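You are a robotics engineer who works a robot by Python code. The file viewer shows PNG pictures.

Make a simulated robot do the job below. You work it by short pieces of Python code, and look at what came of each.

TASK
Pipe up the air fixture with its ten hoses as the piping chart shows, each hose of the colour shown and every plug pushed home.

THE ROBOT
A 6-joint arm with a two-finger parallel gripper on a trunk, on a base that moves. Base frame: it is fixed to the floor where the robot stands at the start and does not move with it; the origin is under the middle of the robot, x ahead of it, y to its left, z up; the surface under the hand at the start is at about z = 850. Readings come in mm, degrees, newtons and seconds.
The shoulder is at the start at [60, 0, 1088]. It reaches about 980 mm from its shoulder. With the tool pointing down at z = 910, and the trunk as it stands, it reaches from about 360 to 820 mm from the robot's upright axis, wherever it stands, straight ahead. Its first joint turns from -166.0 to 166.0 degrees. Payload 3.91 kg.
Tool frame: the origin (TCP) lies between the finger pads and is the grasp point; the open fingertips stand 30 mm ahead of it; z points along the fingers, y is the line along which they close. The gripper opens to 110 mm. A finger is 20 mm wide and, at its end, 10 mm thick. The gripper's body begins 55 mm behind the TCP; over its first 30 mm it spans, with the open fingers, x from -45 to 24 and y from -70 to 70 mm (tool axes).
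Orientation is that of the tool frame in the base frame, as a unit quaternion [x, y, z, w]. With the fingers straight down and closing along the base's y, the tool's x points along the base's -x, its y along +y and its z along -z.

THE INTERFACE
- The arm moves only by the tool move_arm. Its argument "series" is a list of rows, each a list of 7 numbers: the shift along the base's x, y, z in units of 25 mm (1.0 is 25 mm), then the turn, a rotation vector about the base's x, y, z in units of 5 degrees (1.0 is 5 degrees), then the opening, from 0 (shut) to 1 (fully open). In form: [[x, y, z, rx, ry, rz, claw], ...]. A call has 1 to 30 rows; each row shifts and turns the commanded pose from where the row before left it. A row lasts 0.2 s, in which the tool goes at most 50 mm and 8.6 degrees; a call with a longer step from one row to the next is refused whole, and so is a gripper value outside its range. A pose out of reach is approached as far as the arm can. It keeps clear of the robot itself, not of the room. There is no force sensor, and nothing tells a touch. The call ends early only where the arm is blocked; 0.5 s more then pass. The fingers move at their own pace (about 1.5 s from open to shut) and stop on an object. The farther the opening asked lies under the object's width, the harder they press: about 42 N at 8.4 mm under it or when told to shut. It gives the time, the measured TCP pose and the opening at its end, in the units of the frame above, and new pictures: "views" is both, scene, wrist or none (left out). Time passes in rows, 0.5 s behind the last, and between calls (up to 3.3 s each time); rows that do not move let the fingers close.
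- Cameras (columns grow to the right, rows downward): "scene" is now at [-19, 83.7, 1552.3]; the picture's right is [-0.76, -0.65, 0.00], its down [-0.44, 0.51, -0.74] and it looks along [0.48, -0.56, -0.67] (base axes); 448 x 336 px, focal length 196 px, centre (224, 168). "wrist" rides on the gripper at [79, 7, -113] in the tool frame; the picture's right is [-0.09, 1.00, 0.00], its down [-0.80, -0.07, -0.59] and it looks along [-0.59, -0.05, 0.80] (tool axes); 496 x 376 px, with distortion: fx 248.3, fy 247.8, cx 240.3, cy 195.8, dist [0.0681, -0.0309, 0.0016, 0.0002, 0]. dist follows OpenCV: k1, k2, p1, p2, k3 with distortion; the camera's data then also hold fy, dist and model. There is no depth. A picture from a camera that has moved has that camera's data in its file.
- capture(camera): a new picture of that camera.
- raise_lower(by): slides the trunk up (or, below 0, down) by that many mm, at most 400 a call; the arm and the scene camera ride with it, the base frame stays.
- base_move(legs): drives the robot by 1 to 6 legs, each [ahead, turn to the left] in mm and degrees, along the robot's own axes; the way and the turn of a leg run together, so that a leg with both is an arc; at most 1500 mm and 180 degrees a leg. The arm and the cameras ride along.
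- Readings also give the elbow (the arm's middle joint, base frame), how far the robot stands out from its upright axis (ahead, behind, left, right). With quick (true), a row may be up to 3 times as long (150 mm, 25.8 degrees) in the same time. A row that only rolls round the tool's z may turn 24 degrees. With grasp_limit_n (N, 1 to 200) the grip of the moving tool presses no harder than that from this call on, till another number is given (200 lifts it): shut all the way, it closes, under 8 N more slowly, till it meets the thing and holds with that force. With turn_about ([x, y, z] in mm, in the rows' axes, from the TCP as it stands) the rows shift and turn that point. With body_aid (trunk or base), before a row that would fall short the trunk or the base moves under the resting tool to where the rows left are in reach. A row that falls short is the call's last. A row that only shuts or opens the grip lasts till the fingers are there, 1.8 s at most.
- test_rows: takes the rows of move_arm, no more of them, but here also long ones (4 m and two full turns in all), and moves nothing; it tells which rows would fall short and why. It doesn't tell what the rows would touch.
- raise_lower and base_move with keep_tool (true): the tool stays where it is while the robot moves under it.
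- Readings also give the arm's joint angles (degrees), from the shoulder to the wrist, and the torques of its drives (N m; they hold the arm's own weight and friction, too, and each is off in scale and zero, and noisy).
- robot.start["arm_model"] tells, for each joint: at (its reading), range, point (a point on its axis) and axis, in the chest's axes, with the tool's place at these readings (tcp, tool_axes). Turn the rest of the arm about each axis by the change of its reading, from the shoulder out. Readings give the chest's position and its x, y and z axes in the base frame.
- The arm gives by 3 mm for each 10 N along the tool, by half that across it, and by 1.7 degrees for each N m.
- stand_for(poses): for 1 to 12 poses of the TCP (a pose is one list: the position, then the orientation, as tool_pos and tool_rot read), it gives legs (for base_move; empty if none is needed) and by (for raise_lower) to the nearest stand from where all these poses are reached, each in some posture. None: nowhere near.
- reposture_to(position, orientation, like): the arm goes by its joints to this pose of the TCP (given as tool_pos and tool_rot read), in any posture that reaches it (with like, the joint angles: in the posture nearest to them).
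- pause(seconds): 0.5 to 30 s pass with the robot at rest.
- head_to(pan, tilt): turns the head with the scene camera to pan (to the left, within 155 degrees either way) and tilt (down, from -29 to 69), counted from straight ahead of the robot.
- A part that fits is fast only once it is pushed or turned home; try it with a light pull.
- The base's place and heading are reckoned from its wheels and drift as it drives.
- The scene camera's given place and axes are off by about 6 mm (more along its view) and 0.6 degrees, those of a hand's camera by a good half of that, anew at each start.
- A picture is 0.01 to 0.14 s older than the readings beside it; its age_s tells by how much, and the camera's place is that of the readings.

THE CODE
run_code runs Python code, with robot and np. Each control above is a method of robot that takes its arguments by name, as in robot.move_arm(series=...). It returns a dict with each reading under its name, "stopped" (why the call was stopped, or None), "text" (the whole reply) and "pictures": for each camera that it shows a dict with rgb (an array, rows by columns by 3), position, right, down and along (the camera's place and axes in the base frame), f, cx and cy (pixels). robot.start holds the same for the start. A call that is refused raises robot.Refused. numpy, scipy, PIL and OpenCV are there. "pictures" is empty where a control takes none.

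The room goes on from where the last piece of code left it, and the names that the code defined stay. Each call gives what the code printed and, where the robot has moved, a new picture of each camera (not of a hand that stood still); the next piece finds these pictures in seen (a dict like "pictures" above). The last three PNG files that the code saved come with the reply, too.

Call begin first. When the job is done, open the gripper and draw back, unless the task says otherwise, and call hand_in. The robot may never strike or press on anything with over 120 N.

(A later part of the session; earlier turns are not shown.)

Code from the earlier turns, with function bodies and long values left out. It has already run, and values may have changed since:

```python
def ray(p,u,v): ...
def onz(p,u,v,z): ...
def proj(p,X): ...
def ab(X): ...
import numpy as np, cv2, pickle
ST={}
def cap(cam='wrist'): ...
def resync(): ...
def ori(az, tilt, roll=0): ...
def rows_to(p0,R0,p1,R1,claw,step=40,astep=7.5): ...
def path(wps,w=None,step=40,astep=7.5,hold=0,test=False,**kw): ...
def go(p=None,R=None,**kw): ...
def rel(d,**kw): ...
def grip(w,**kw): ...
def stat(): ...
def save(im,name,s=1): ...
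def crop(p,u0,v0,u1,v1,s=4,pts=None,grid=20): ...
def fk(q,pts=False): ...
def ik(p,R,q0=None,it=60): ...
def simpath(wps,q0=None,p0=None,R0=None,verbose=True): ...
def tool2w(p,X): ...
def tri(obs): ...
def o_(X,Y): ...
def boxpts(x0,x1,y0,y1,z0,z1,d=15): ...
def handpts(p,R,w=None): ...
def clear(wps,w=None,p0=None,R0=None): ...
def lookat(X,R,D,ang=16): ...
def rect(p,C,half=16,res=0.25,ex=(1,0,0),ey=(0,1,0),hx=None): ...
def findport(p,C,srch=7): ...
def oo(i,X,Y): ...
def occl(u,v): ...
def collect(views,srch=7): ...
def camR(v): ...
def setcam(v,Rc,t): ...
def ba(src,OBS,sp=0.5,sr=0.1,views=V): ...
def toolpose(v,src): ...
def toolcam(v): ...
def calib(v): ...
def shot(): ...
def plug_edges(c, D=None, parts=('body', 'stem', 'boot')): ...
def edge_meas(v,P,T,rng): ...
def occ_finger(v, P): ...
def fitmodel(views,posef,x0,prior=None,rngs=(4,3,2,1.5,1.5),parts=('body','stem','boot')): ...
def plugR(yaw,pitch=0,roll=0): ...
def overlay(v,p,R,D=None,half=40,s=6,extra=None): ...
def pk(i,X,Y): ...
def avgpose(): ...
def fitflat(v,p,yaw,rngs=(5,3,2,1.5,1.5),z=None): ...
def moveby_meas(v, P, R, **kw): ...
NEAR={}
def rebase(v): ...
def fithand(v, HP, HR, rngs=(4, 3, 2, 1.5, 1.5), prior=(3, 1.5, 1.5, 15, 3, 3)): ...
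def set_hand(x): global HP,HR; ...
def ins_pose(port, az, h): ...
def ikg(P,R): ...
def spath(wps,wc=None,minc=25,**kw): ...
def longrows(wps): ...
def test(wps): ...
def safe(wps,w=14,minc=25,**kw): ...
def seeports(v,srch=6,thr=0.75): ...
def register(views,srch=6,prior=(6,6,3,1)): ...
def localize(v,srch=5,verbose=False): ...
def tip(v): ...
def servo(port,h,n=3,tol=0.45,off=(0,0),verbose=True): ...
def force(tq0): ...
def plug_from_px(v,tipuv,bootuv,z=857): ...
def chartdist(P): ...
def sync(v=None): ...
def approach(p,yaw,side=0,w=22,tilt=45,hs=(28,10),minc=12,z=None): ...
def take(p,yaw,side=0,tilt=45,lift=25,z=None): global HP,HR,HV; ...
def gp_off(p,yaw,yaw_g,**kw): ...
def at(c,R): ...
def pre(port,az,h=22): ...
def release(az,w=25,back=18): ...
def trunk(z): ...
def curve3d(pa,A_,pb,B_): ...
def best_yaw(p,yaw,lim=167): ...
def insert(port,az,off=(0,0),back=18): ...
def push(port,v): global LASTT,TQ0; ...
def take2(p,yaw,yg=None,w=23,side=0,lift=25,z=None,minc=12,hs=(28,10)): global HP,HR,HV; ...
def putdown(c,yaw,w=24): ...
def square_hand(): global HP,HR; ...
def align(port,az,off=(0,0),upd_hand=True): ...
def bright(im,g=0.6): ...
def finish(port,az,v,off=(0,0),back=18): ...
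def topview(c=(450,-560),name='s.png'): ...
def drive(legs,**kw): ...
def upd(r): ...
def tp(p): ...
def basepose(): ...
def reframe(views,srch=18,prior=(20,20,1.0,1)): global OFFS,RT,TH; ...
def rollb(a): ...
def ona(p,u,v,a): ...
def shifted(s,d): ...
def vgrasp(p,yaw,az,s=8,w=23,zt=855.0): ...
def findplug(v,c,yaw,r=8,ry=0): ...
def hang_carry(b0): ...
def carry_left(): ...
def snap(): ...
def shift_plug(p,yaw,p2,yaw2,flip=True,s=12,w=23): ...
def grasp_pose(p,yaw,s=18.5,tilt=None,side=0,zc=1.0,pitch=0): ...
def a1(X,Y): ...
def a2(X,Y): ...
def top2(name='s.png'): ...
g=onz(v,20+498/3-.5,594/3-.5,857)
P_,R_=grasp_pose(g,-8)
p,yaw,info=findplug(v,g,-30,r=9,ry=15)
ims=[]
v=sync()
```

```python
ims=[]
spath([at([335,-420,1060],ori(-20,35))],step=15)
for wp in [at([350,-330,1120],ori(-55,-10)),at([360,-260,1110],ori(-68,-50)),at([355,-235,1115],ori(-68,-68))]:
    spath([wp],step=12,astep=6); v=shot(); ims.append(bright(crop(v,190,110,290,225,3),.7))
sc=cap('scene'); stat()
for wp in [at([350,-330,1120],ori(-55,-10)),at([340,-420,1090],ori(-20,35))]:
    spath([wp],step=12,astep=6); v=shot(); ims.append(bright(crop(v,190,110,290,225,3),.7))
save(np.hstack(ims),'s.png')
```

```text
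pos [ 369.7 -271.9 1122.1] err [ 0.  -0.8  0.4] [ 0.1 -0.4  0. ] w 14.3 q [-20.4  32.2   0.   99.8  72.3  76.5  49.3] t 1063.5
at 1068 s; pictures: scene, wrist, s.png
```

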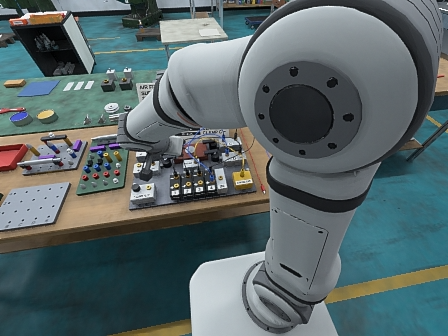

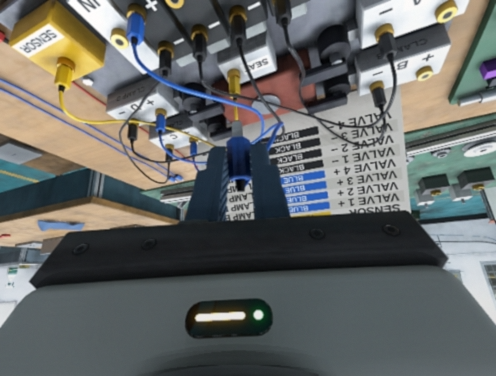

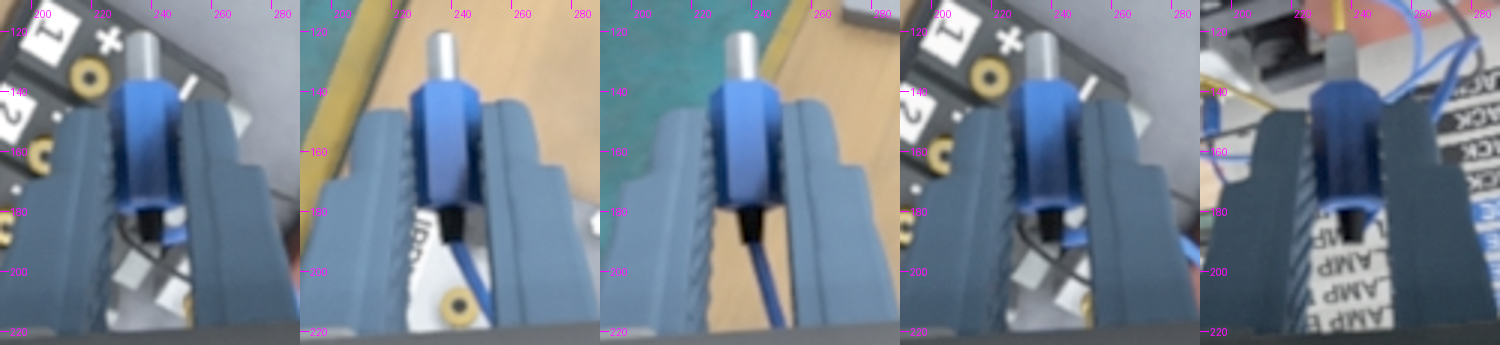

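```python
spath([at([335,-425,1030],ori(-20,42)),pre('2+',-20,45)],step=12,astep=5,hold=2); v=sync()
ok=insert('2+',-20,back=18); print(ok)
if ok:
    spath([(ST['cpos']+[-15,10,30],None,12),([295,-400,1060],ori(-20,20)),([310,-380,1200],ori(0,0))],hold=1); v1,v2=top2()
```

```text
hand [-0.2  0.2  0.   4.5 -0.3  0.1] 45 0.49
  aligned [-0.6 -0.3  2.7] ['1+', '3+']
  push [(-0.4, 1), (-1.5, 2), (-3.0, 4), (-5.2, 5), (-6.2, 6), (-7.5, 11), (-11.4, 12), (-12.2, 18), (-12.2, 20)] xy [-0.3  0.1]
  pull [ -0.5   0.2 -12.1] [-0.6  3.1 -1.1]
True
at 1090 s; pictures: scene, wrist, w.png, s.png
```

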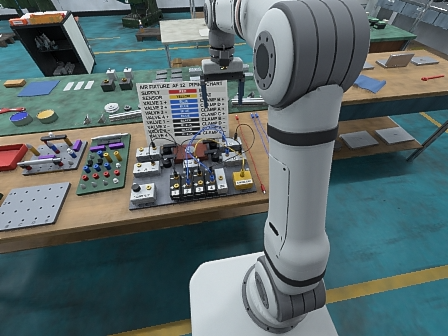

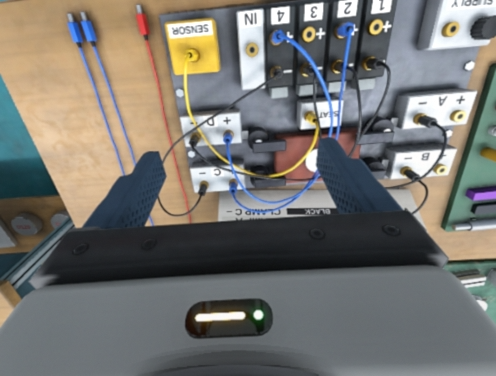

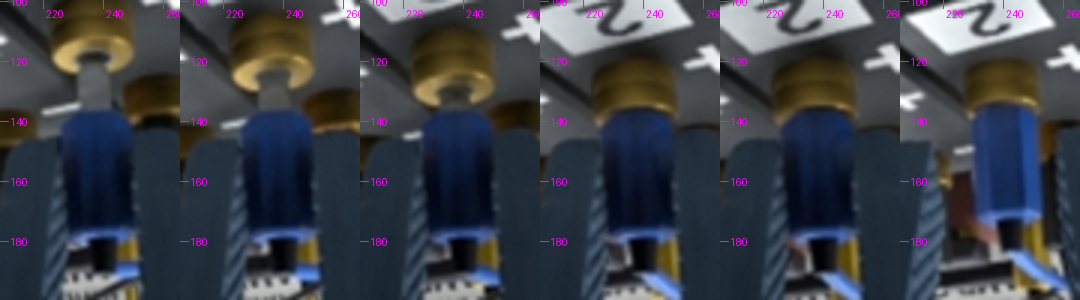

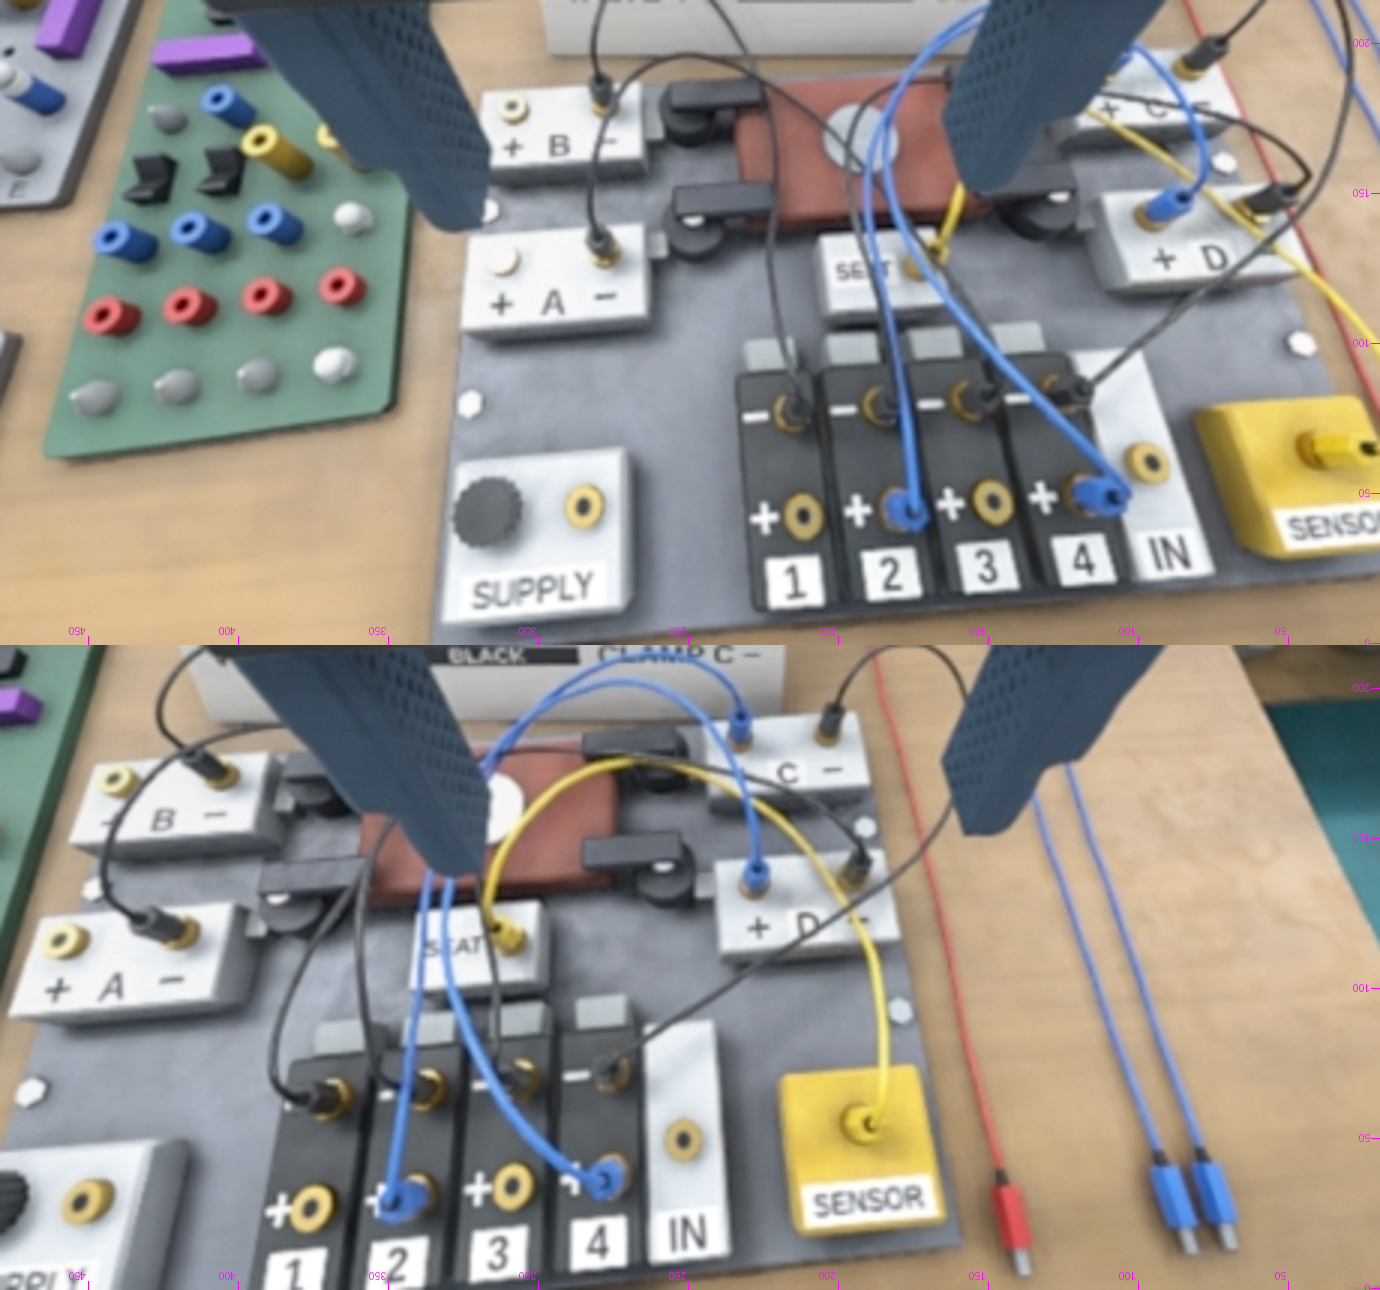

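```python
p,yaw=NEAR['b3']; P_,R_=grasp_pose(p,yaw,side=1.4)
spath([([380,-800,1200],ori(0,-10)),([365,-860,1020],ori(0,-40))],w=21.5,wc=100); trunk(1000)
spath([(P_+[0,0,50],R_)],hold=2); v=sync(); p,yaw,info=findplug(v,p,yaw,r=4); print(p,yaw,info)
take2(p,yaw,w=21.5,side=1.4)
def hang(b0):
    spath([at([330,b0-5,960],ori(0,-30)),at([360,b0-15,1080],ori(0,-10))],step=22,astep=5); trunk(1180)
    spath([at([400,b0-20,1230],ori(5,5)),at([390,b0-20,1400],ori(20,15)),at([360,b0-10,1470],ori(45,15))],step=13,astep=4,hold=5); return cap('scene')
s1=hang(-858); upd(robot.head_to(pan=35,tilt=45))
s2,v=carry_left(); save(np.hstack([crop(s1,200,70,340,230,4),crop(s2,150,70,290,230,4)]),'s.png')
```

```text
[ 297.4 -855.1  857. ] 177.63036419457217 {'n': 65, 'med': 0.13, 'sd': array([0.1, 0.1, 0.3])}
  h 28 d [0.4 0.5 0. ] 0.1 54 0.15
  h 10 d [0.5 0.5 0. ] -0.2 60 0.15
  touch [(6.2, -0.4), (6.1, -0.7), (5.2, 0.1), (-0.2, -8.9), (-0.1, -6.7), (-0.4, -3.9)] closed -0.3 -4.8 HP [ 8.6  0.  39.1] 67 0.16
  w 14.5 inhand [ 0.7 -0.2  0.2 -1.1 -0.6 -0.9] 50 0.18
  w 14.5 lifted [-0.   0.3 -0.1  2.4 -0.2  0.1] 49 0.19 HP [ 9.1 -0.1 39.6]
at 1140 s; pictures: scene, wrist, w.png, s.png
```

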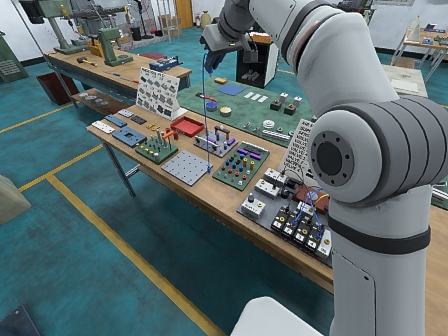

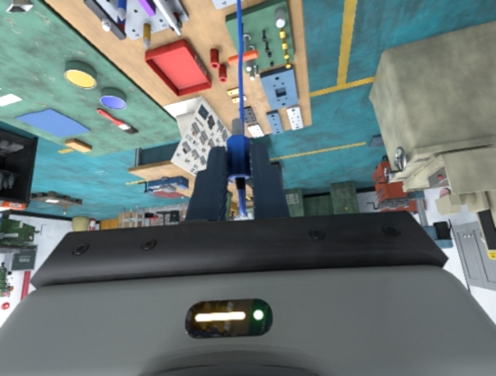

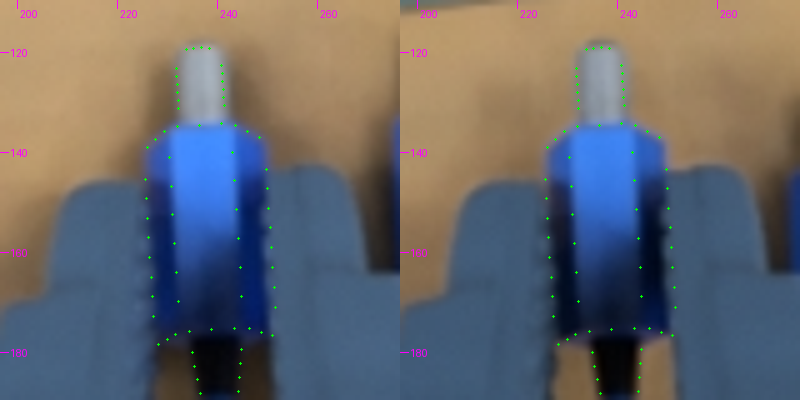

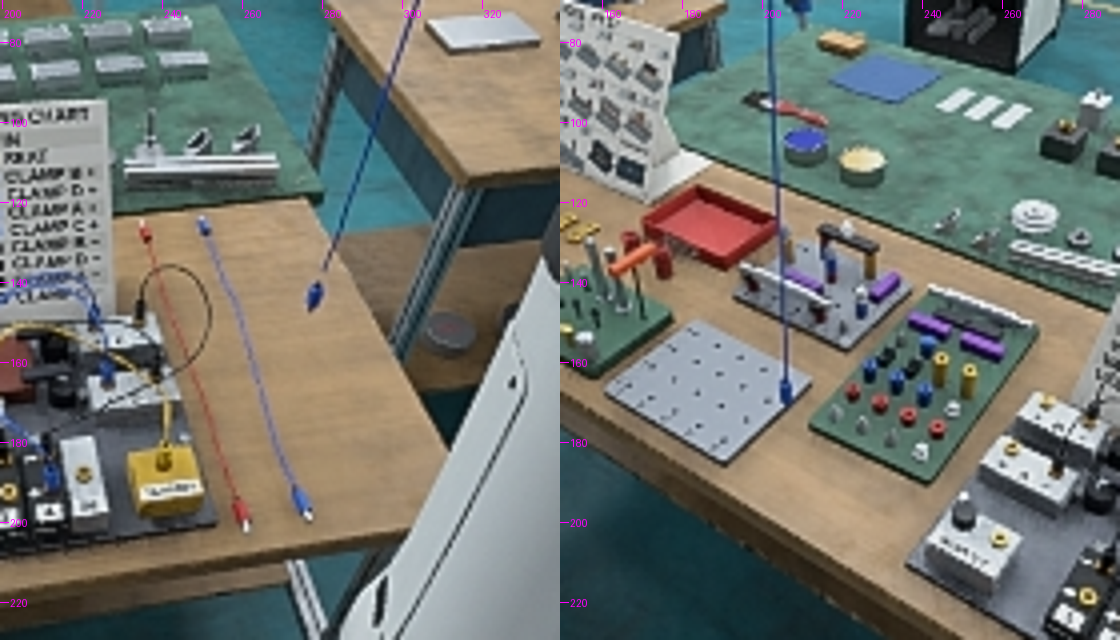

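```python
print(ona(s2,206,171,347))
def laydown(path2):
    global ims; ims=[]
    spath([at([335,-50,1360],ori(75,35))],step=6,hold=10); upd(robot.pause(seconds=2)); snap()
    spath([at([335,-60,1290],ori(75,35)),at([335,-130,1215],ori(75,35))],step=16); snap()
    spath([at([335,-210,1180],ori(75,30))],step=10); snap()
    for c,R in path2: spath([at(c,R)],step=9,astep=5); snap()
    save(np.hstack(ims),'s.png')
laydown([([335,-290,1130],ori(35,25)),([335,-360,1080],ori(-5,25))])
```

```text
[347.    4.7 966. ]
at 1161 s; pictures: scene, wrist, s.png
```

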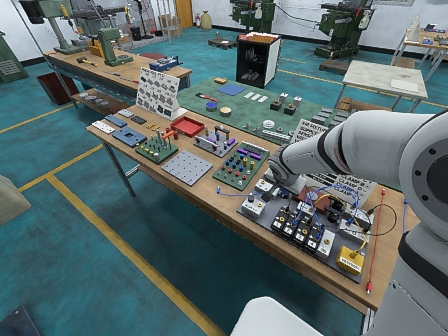

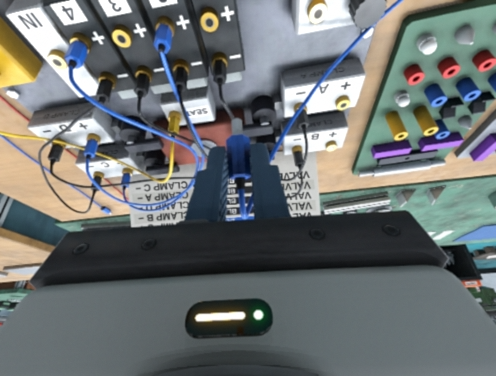

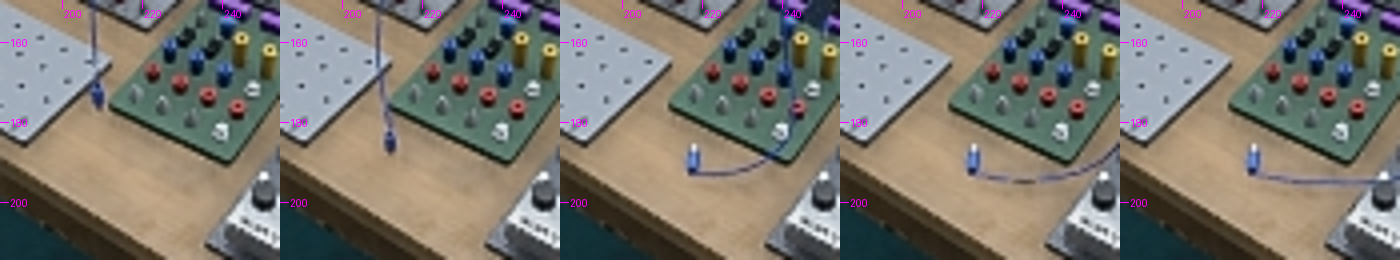

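```python
trunk(1060); wps=[at([340,-385,1020],ori(-5,40)),pre('1+',-5,45)]; simpath(wps); spath(wps,step=9,astep=5,hold=2); v=sync()
ok=insert('1+',-5,back=18); print(ok)
if ok:
    spath([(ST['cpos']+[-15,5,30],None,12),([290,-386,1060],ori(-5,20)),([310,-280,1150],ori(-10,0)),([410,-190,1120],ori(-10,-12))],hold=2,w=100,wc=100); v=sync(); save(bright(crop(v,20,0,480,225,3,grid=50),.8),'s.png')
```

```text
wp [ 321.6 -383.3 1056.2] q [-45.5   7.3   0.  128.3 -63.9  33.5 102.4] margin 19 err 0.2 jump 17
  wp [ 326.9 -383.9 1005. ] q [-46.3  14.    0.  132.5 -87.5  33.4 128.5] margin 15 err 0.2 jump 17
  hand [ 0.1 -0.6  0.  -1.3 -0.3 -1.4] 37 0.23
  aligned [-0.2 -0.3  2.4] ['3+', 'SUPPLY']
  push [(0.1, 0), (-1.2, 1), (-2.6, 4), (-4.8, 5), (-6.2, 6), (-7.4, 10), (-8.4, 12), (-12.3, 11), (-12.4, 18), (-12.4, 24)] xy [ 0.8 -0.2]
  pull [  0.5   0.  -12.2] [ 0.7 -1.7 -3. ]
True
at 1183 s; pictures: scene, wrist, w.png, s.png
```

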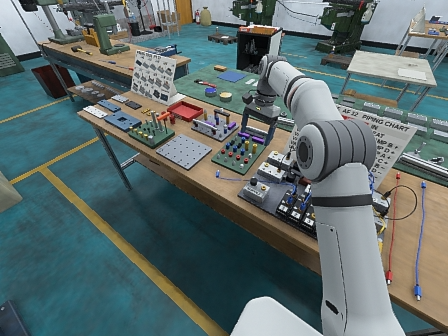

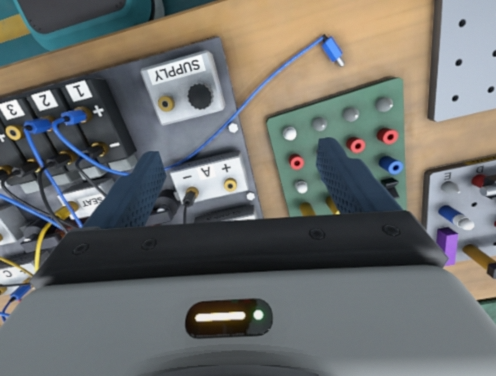

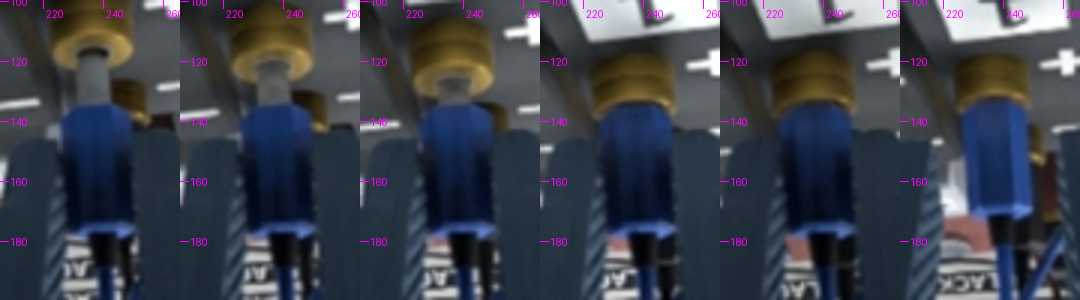

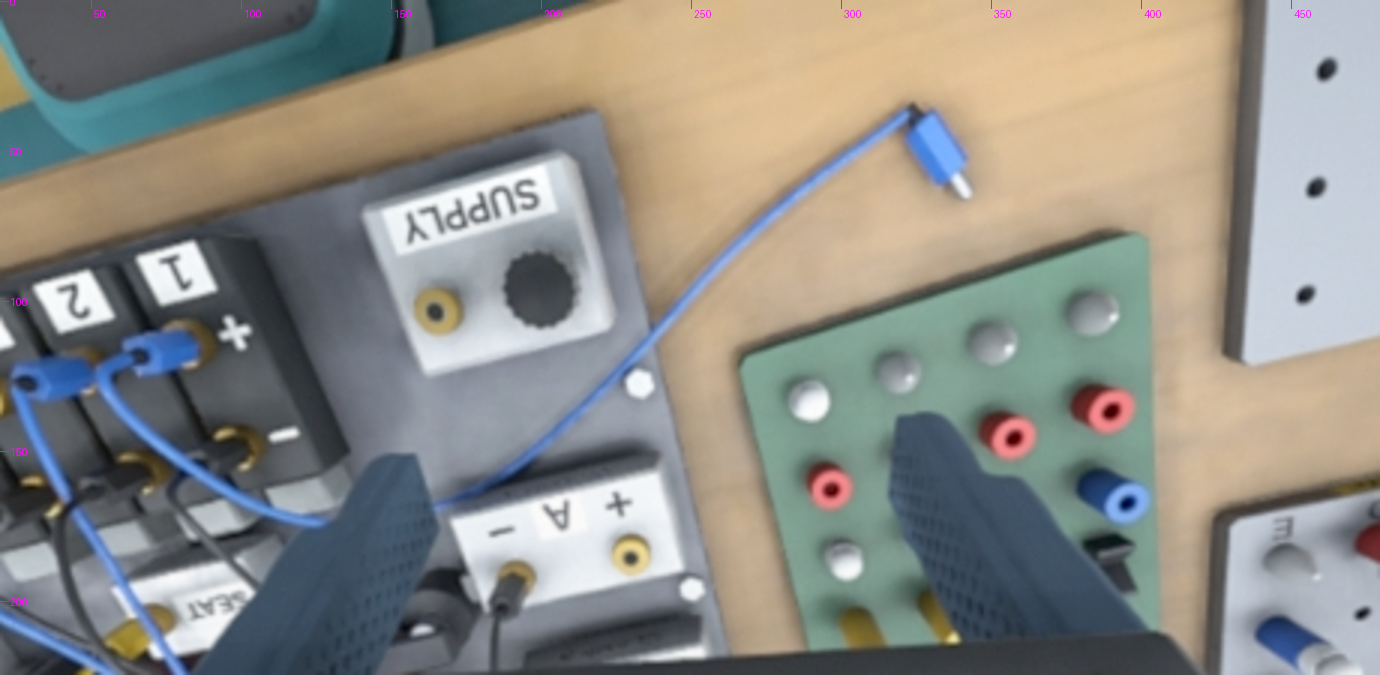

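```python
import inspect
print(stat())
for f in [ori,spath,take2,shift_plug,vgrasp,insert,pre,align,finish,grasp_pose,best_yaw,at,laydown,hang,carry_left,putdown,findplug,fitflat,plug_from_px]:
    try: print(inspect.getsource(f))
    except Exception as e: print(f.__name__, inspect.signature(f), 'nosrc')
```

```text
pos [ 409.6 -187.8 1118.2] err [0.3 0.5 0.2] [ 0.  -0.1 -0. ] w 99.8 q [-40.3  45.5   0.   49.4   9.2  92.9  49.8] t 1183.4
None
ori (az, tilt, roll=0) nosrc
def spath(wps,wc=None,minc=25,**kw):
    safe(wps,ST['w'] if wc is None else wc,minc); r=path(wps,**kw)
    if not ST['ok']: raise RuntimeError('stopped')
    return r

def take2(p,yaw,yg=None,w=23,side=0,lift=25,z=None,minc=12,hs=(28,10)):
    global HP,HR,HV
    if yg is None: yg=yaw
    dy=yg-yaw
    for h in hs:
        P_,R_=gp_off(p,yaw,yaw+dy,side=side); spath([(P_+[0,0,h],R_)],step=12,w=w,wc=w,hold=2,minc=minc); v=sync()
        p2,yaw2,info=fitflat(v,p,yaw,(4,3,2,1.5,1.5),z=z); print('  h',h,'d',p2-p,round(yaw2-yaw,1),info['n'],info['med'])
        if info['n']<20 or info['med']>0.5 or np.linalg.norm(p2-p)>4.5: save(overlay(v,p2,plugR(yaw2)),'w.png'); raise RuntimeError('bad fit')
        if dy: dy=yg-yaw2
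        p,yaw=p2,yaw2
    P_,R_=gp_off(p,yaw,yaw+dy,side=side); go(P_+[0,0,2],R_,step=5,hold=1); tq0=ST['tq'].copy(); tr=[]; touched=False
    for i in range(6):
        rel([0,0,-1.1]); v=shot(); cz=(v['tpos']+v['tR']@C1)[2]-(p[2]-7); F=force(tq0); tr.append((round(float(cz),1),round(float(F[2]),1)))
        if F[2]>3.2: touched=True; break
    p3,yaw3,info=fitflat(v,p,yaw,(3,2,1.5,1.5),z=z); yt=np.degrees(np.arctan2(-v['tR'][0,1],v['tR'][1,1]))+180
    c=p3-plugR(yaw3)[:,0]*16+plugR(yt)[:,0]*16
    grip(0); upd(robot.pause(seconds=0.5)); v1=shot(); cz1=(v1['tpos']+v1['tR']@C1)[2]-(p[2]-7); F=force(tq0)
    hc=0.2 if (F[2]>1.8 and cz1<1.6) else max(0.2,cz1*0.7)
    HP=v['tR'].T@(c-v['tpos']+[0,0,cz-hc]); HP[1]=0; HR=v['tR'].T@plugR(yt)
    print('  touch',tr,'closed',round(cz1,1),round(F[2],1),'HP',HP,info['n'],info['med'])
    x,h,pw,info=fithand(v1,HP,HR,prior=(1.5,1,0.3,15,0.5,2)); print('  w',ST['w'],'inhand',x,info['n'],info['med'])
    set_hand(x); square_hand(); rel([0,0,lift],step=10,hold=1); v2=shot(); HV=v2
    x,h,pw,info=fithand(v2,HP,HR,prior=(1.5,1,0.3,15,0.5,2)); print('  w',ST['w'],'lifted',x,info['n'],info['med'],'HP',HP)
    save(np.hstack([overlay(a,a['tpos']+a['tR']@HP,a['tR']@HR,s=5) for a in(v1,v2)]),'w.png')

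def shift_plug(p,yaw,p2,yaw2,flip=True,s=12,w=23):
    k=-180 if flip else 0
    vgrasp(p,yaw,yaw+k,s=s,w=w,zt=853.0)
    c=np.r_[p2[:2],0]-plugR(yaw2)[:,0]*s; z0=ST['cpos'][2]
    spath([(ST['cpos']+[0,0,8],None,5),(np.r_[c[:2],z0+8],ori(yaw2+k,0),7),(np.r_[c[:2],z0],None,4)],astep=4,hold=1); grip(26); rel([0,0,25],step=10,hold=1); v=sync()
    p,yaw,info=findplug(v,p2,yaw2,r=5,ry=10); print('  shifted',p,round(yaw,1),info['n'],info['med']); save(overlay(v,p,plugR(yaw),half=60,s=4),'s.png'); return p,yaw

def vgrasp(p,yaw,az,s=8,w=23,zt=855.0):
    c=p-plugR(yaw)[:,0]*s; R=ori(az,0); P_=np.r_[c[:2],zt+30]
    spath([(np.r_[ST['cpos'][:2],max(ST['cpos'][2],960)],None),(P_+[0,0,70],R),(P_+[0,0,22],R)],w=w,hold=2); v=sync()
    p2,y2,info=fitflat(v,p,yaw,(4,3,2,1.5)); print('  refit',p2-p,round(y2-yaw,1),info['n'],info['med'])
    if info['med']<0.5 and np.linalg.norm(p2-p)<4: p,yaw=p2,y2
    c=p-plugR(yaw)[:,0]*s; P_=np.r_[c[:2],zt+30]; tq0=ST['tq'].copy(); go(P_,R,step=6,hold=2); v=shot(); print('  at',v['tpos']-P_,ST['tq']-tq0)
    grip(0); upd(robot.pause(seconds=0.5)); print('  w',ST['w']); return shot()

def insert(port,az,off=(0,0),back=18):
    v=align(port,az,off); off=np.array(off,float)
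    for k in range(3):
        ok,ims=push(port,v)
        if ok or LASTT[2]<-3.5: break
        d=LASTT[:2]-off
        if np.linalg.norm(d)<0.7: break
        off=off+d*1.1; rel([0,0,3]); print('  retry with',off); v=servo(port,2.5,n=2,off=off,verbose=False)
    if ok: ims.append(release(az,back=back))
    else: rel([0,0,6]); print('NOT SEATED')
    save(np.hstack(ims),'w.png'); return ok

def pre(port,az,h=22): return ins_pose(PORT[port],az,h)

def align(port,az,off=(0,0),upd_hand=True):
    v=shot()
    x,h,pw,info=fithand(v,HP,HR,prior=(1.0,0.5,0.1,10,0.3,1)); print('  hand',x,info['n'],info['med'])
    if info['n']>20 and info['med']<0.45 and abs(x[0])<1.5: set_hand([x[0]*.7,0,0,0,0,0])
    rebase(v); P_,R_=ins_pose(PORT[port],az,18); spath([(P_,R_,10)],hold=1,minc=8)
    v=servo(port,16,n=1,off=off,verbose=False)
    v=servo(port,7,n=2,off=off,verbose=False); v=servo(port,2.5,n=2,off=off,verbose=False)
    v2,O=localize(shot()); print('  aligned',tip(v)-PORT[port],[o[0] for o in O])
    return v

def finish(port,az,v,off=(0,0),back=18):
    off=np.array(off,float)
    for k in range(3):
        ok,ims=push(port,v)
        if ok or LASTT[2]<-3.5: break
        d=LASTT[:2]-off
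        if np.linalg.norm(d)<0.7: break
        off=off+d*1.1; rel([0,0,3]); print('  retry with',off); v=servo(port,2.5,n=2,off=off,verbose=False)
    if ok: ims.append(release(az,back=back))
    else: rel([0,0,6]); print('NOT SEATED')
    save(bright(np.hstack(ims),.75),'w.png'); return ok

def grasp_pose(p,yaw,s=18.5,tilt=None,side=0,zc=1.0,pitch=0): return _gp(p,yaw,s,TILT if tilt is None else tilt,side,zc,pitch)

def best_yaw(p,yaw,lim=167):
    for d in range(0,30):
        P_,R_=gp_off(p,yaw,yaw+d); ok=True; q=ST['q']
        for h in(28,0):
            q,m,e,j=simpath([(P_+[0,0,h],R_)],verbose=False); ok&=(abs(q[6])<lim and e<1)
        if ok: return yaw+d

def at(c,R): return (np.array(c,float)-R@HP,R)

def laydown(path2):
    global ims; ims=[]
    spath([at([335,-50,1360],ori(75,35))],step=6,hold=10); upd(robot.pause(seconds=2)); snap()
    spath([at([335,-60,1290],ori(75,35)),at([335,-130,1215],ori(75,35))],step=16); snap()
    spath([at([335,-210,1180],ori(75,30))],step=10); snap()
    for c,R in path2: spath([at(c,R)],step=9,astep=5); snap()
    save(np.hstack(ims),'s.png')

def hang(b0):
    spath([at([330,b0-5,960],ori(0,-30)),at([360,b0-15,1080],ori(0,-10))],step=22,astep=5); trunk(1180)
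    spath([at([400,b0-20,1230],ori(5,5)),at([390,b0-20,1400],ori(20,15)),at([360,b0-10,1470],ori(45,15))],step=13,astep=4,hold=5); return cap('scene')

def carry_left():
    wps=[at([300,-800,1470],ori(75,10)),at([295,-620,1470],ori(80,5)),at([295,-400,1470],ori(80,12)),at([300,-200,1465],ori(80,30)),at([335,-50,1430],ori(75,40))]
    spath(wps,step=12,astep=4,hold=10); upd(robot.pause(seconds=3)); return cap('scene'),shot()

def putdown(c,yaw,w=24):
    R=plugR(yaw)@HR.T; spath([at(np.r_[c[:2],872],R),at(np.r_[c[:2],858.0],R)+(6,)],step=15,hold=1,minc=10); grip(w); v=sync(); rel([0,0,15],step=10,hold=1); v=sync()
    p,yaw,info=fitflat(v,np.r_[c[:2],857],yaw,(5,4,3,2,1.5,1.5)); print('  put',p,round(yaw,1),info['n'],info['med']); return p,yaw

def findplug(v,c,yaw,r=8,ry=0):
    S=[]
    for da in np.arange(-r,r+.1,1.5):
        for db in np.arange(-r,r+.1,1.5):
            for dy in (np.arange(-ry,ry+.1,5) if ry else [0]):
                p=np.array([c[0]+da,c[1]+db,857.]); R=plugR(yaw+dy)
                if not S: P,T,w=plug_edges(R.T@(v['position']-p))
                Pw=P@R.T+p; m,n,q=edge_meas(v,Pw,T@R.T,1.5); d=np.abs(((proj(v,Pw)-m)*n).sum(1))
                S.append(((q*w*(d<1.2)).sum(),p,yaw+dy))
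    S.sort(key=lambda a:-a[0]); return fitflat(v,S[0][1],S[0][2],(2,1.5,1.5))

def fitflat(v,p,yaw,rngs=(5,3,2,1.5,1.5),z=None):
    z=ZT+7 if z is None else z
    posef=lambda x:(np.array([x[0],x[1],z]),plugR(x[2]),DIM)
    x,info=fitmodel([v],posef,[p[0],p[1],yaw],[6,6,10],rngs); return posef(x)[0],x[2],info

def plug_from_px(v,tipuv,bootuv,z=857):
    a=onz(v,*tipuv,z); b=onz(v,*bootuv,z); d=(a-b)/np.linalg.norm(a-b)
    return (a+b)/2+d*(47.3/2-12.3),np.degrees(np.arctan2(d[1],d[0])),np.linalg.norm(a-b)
at 1183 s; pictures: none, as the robot has not moved
```

```python
v=sync()
p,yaw,L=plug_from_px(v,(342,65),(323,34)); print(p,yaw,L)
p,yaw,info=findplug(v,p,yaw,r=5,ry=10); print(p,yaw,info['n'],info['med'])
save(overlay(v,p,plugR(yaw),half=60,s=5),'o.png')
import cv2
save(cv2.resize(bright(v['rgb'],.8),None,fx=2,fy=2,interpolation=cv2.INTER_CUBIC),'w.png')
s=cap('scene'); save(cv2.resize(bright(s['rgb'],.8),None,fx=2.2,fy=2.2,interpolation=cv2.INTER_CUBIC),'s.png')
```

```text
[364.7 -44.5 857. ] 26.59638580759625 47.260307399759974
[364.6 -44.6 857. ] 28.75155875159439 57 0.13
at 1183 s; pictures: o.png, w.png, s.png
```

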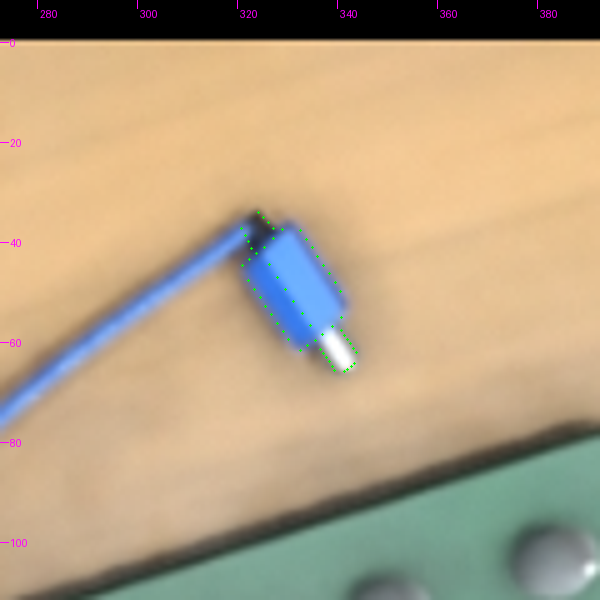

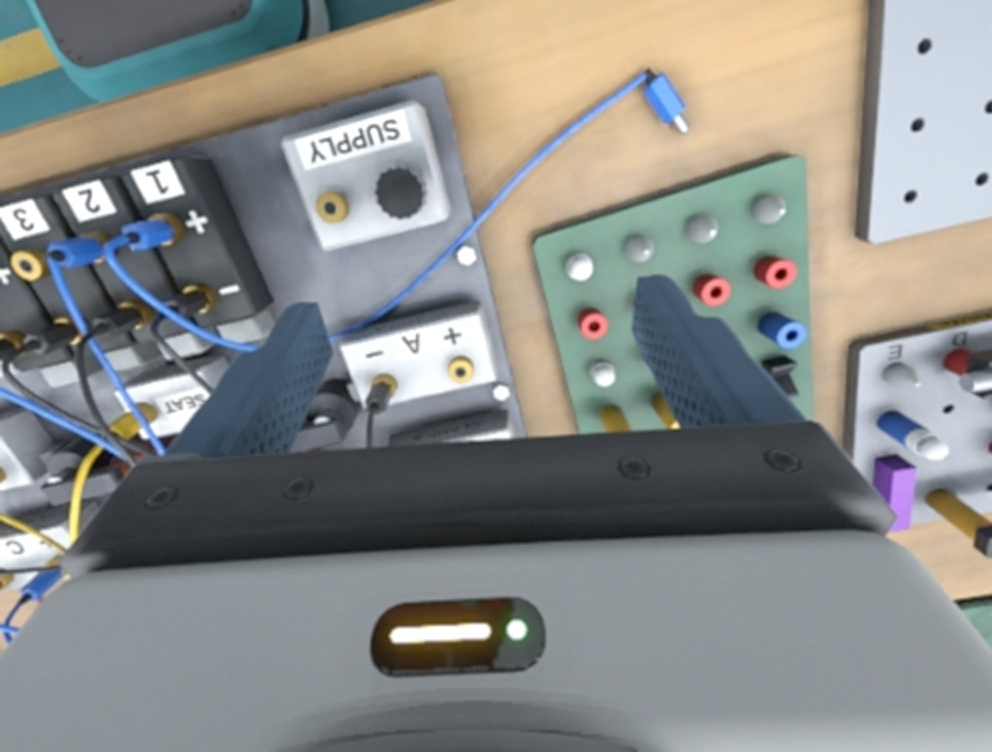

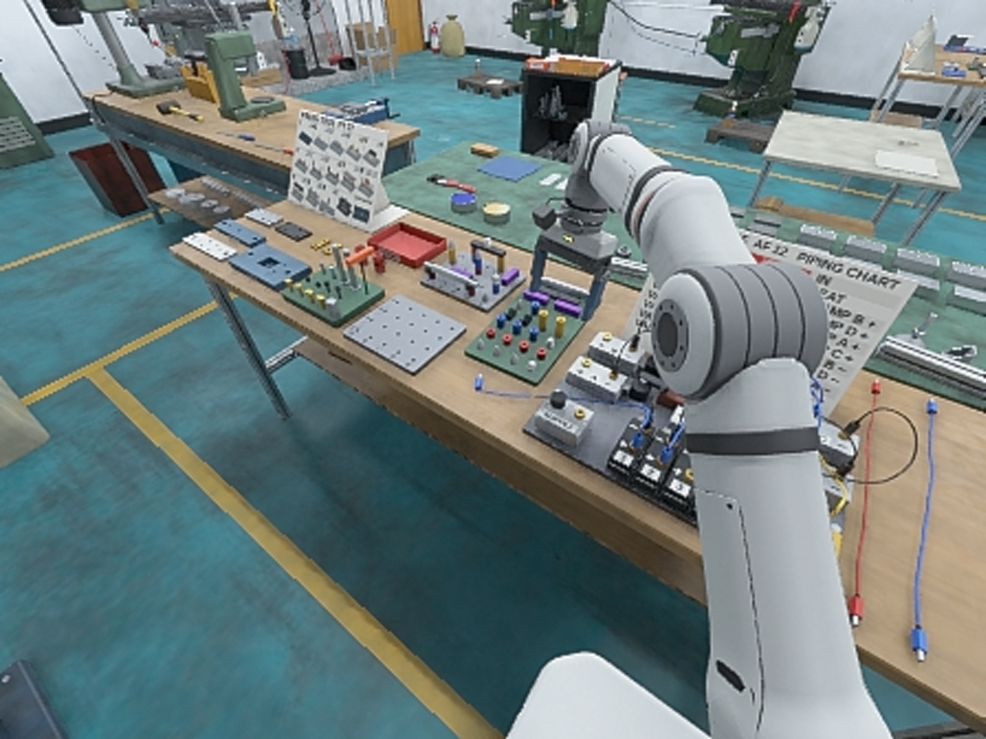

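```python
PL=(p.copy(),yaw)
for uv in[(320,38),(300,52),(280,68),(255,92),(230,122)]: print(onz(v,*uv,854))
for k in(0,-180):
    c=p-plugR(yaw)[:,0]*12
    print(k); 
    simpath([(np.r_[c[:2],1000],ori(yaw+k,0)),(np.r_[c[:2],883],None),(np.r_[322,-30,883],ori(105+k,0))])
P_,R_=grasp_pose(np.array([320,-20,857.]),105); simpath([(P_+[0,0,80],R_),(P_,R_)]); print(clear(P_,R_,24))
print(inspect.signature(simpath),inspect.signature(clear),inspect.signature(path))
```

```text
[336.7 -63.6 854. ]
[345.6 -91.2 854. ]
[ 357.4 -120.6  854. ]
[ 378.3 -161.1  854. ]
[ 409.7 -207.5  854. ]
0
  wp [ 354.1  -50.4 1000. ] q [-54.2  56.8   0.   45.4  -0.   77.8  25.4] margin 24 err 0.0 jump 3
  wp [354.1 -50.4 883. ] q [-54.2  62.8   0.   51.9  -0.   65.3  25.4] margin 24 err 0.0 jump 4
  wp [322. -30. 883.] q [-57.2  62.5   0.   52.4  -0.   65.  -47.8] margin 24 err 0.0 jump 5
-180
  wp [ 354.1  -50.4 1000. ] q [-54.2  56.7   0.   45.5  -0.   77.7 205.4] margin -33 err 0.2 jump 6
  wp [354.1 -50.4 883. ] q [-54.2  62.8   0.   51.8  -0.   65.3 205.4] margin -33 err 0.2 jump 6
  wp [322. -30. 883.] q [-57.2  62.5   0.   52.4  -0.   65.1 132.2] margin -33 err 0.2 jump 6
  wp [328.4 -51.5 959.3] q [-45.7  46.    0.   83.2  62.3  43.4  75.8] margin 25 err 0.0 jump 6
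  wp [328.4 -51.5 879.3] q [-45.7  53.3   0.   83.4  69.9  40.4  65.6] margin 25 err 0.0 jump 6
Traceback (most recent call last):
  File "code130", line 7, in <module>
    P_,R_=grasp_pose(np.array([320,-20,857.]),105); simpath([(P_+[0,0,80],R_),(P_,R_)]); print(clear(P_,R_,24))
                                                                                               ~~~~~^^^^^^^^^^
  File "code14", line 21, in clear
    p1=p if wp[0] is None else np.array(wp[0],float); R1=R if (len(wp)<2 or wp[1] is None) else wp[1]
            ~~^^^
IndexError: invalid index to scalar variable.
at 1183 s; pictures: none, as the robot has not moved
```

```python
spath([([370,-70,1060],ori(20,0))],w=23,step=25)
p,yaw=shift_plug(PL[0],PL[1],np.array([326,-26,857.]),103,flip=False)
PL=(p.copy(),yaw); stat()
```

```text
refit [-1.4  0.   0. ] 0.8 57 0.15
  at [ 0.5  1.5 -0.7] [-0.1 -0.2  0.  -0.1  0.   0.2  0. ]
  w 14.3
  shifted [325.7 -24.8 857. ] 111.0 69 0.14
pos [330.6 -35.6 908. ] err [0.2 1.1 0.2] [-0.   0.1 -0. ] w 26.4 q [-56.3  60.8   0.   52.    0.1  67.4 -47. ] t 1197.4
at 1197 s; pictures: scene, wrist, s.png
```

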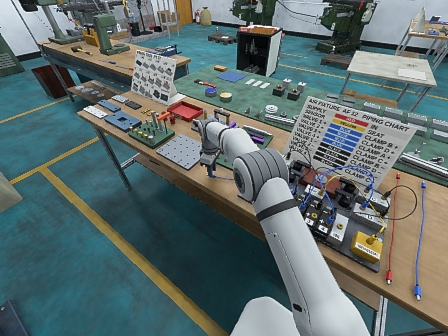

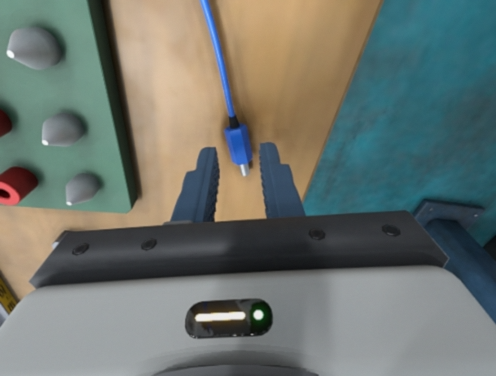

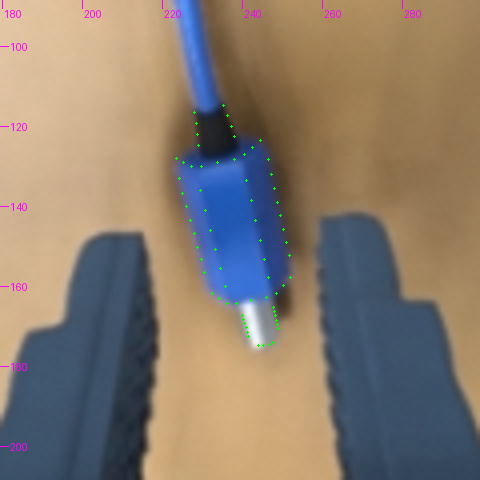

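```python
p,yaw=PL
P_,R_=grasp_pose(p,yaw)
wps=[([330,-40,990],None),([330,-45,1000],ori(20,0)),([330,-48,1000],ori(yaw-180,0)),(P_+[0,0,90],R_),(P_+[0,0,50],R_)]
simpath(wps)
spath(wps,w=23,astep=8,hold=2); v=sync()
p,yaw,info=findplug(v,p,yaw,r=4,ry=5); print(p,yaw,info['n'],info['med'])
take2(p,yaw,w=23); stat()
```

```text
wp [330. -40. 990.] q [-56.2  56.1   0.   48.4   0.1  75.7 -47.1] margin 39 err 0.0 jump 3
  wp [ 330.  -45. 1000.] q [-56.   54.6   0.   49.7  -0.   75.7  35.9] margin 39 err 0.0 jump 6
  wp [ 330.  -48. 1000.] q [-55.8  54.1   0.   50.7  -0.   75.2 124.8] margin 39 err 0.0 jump 6
  wp [337.4 -55.3 969.3] q [-44.2  47.5   0.   78.5  57.9  50.1  75.6] margin 39 err 0.0 jump 9
  wp [337.4 -55.3 929.3] q [-44.2  50.8   0.   79.1  60.7  48.2  71.2] margin 39 err 0.0 jump 9
[325.7 -24.8 857. ] 111.01703434766424 66 0.12
  h 28 d [-1.   1.3  0. ] 0.2 68 0.13
  h 10 d [ 0.5 -1.7  0. ] 0.0 63 0.2
  touch [(1.4, -0.2), (1.0, -0.1), (0.1, 0.9), (0.2, 3.0), (-0.1, 4.5)] closed 0.2 5.2 HP [ 7.2  0.  37.6] 60 0.2
  w 14.5 inhand [ 0.5  0.5  0.   3.1 -0.   0.6] 49 0.16
  w 14.5 lifted [ 0.   0.4 -0.  -0.2 -0.2  0.5] 50 0.32 HP [ 7.6 -0.1 38. ]
pos [336.5 -54.6 901.1] err [-0.4  1.   0.3] [0.1 0.  0. ] w 14.5 q [-44.3  53.4   0.   78.9  62.8  47.1  68.1] t 1212.1
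at 1212 s; pictures: scene, wrist, w.png
```

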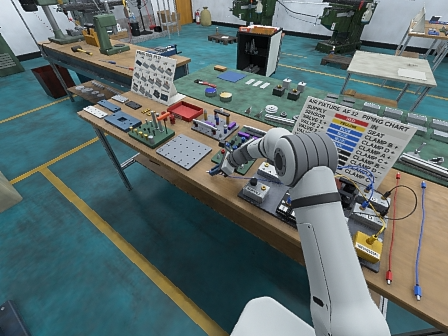

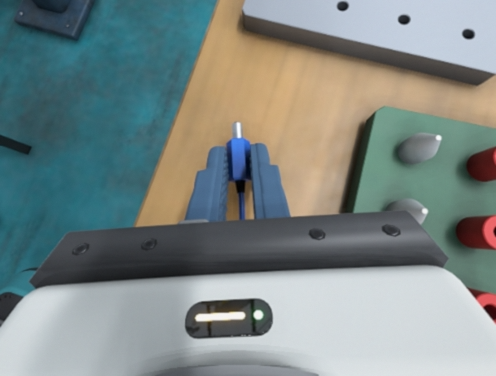

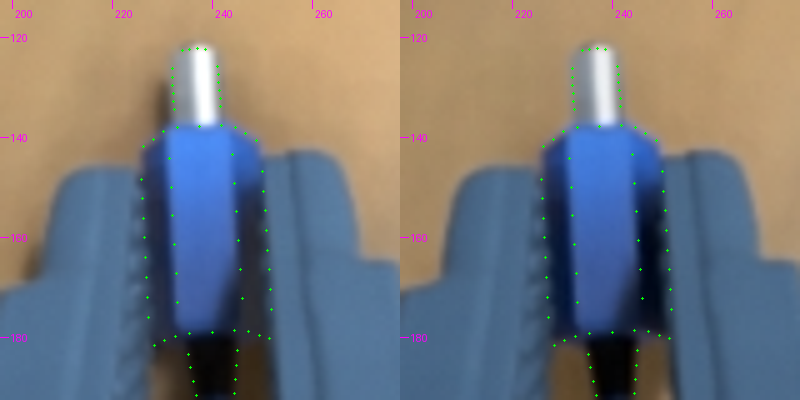

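```python
wps=[at([340,-35,950],ori(-69,-40)),at([400,-60,1030],ori(-60,-15)),at([500,-100,1070],ori(-50,20)),at([570,-170,1040],ori(-35,42)),pre('B+',-30,60)]
simpath(wps)
spath(wps,step=14,astep=5,hold=3); v=shot(); s=cap('scene'); save(crop(s['rgb'],(200,130,400,280),5) if False else cv2.resize(bright(s['rgb'][130:280,200:400],.8),None,fx=5,fy=5,interpolation=cv2.INTER_CUBIC),'s.png'); stat()
```

```text
wp [350.9 -63.2 974.2] q [-44.   47.2   0.   76.   49.6  50.9  82.4] margin 64 err 0.0 jump 5
  wp [ 408.7  -74.8 1064.7] q [-45.7  55.1   0.   39.7  14.6  81.3 104. ] margin 34 err 0.1 jump 10
  wp [ 496.3  -95.4 1108.3] q [-48.9  68.1   0.    9.8 -19.2 103.1  94.7] margin 8 err 56.0 jump 20
  wp [ 553.8 -158.6 1073.3] q [-47.5  72.1   0.   11.3 -41.6  89.9  80. ] margin 8 err 56.0 jump 20
  wp [ 569.  -215.7 1017.9] q [-44.   55.5   0.   54.5 -48.6  64.8  93.6] margin 8 err 56.0 jump 25
UNSAFE: margin 8 err 56.0 jump 25 [(254, 872), (284, 945), (263, 1033), (172, 1044), (116, 990)] would fall short: row 3, 4 (row 3: the arm is stretched; short by 77.0 mm and 28.0 degrees; another posture of the arm reaches the last pose; with body_aid the robot looks for a place from which the rows are in reach)
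  wp [350.9 -63.2 974.2] q [-44.   47.2   0.   76.   49.6  50.9  82.4] margin 64 err 0.0 jump 5
  wp [ 408.7  -74.8 1064.7] q [-45.7  55.1   0.   39.7  14.6  81.3 104. ] margin 34 err 0.1 jump 10
  wp [ 496.3  -95.4 1108.3] q [-48.9  68.1   0.    9.8 -19.2 103.1  94.7] margin 8 err 56.0 jump 20
  wp [ 553.8 -158.6 1073.3] q [-47.5  72.1   0.   11.3 -41.6  89.9  80. ] margin 8 err 56.0 jump 20
  wp [ 569.  -215.7 1017.9] q [-44.   55.5   0.   54.5 -48.6  64.8  93.6] margin 8 err 56.0 jump 25
Traceback (most recent call last):
  File "code133", line 3, in <module>
    spath(wps,step=14,astep=5,hold=3); v=shot(); s=cap('scene'); save(crop(s['rgb'],(200,130,400,280),5) if False else cv2.resize(bright(s['rgb'][130:280,200:400],.8),None,fx=5,fy=5,interpolation=cv2.INTER_CUBIC),'s.png'); stat()
    ~~~~~^^^^^^^^^^^^^^^^^^^^^^^^^^^^
  File "code28", line 11, in spath
    safe(wps,ST['w'] if wc is None else wc,minc); r=path(wps,**kw)
    ~~~~^^^^^^^^^^^^^^^^^^^^^^^^^^^^^^^^^^^^^^^^
  File "code30", line 5, in safe
    print('UNSAFE: margin %.0f err %.1f jump %.0f'%(m,e,j),c,t); simpath(wps); raise RuntimeError('unsafe')
                                                                               ^^^^^^^^^^^^^^^^^^^^^^^^^^^^
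RuntimeError: unsafe
at 1212 s; pictures: scene, wrist
```

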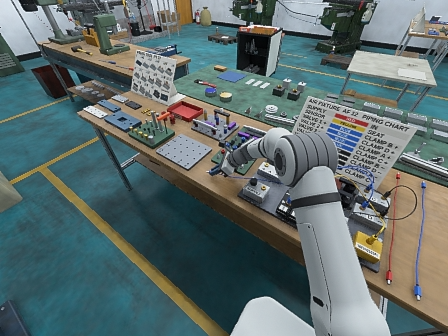

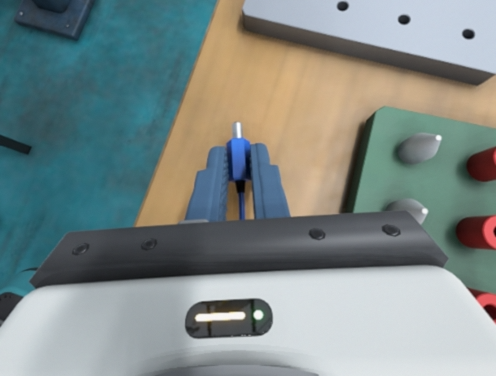

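```python
wps=[at([340,-35,950],ori(-69,-40)),at([385,-70,1030],ori(-55,-15)),at([450,-120,1050],ori(-40,20)),at([535,-175,1030],ori(-30,42)),pre('B+',-30,60)]
simpath(wps)
spath(wps,step=14,astep=5,hold=3); v=shot(); s=cap('scene'); save(cv2.resize(bright(s['rgb'][130:280,200:400],.8),None,fx=5,fy=5,interpolation=cv2.INTER_CUBIC),'s.png'); stat()
```

```text
wp [350.9 -63.2 974.2] q [-44.   47.2   0.   76.   49.6  50.9  82.4] margin 64 err 0.0 jump 5
  wp [ 394.9  -84.  1064.7] q [-45.9  52.    0.   45.8  15.   79.7  98.5] margin 35 err 0.0 jump 9
  wp [ 445.6 -116.1 1088.3] q [-50.9  58.5   0.   30.3 -20.   91.4  90.4] margin 24 err 0.0 jump 9
  wp [ 517.9 -165.  1063.3] q [-49.1  54.1   0.   49.  -43.4  73.1  90.9] margin 24 err 0.0 jump 9
  wp [ 569.  -215.7 1017.9] q [-44.   55.5   0.   54.4 -48.6  64.8  93.6] margin 24 err 0.0 jump 9
pos [ 568.1 -212.2 1015. ] err [-0.9  3.5 -2.9] [-0.1  0.1 -0.3] w 14.5 q [-44.2  56.5   0.   53.  -48.2  65.5  93.4] t 1221.0
at 1221 s; pictures: scene, wrist, s.png
```

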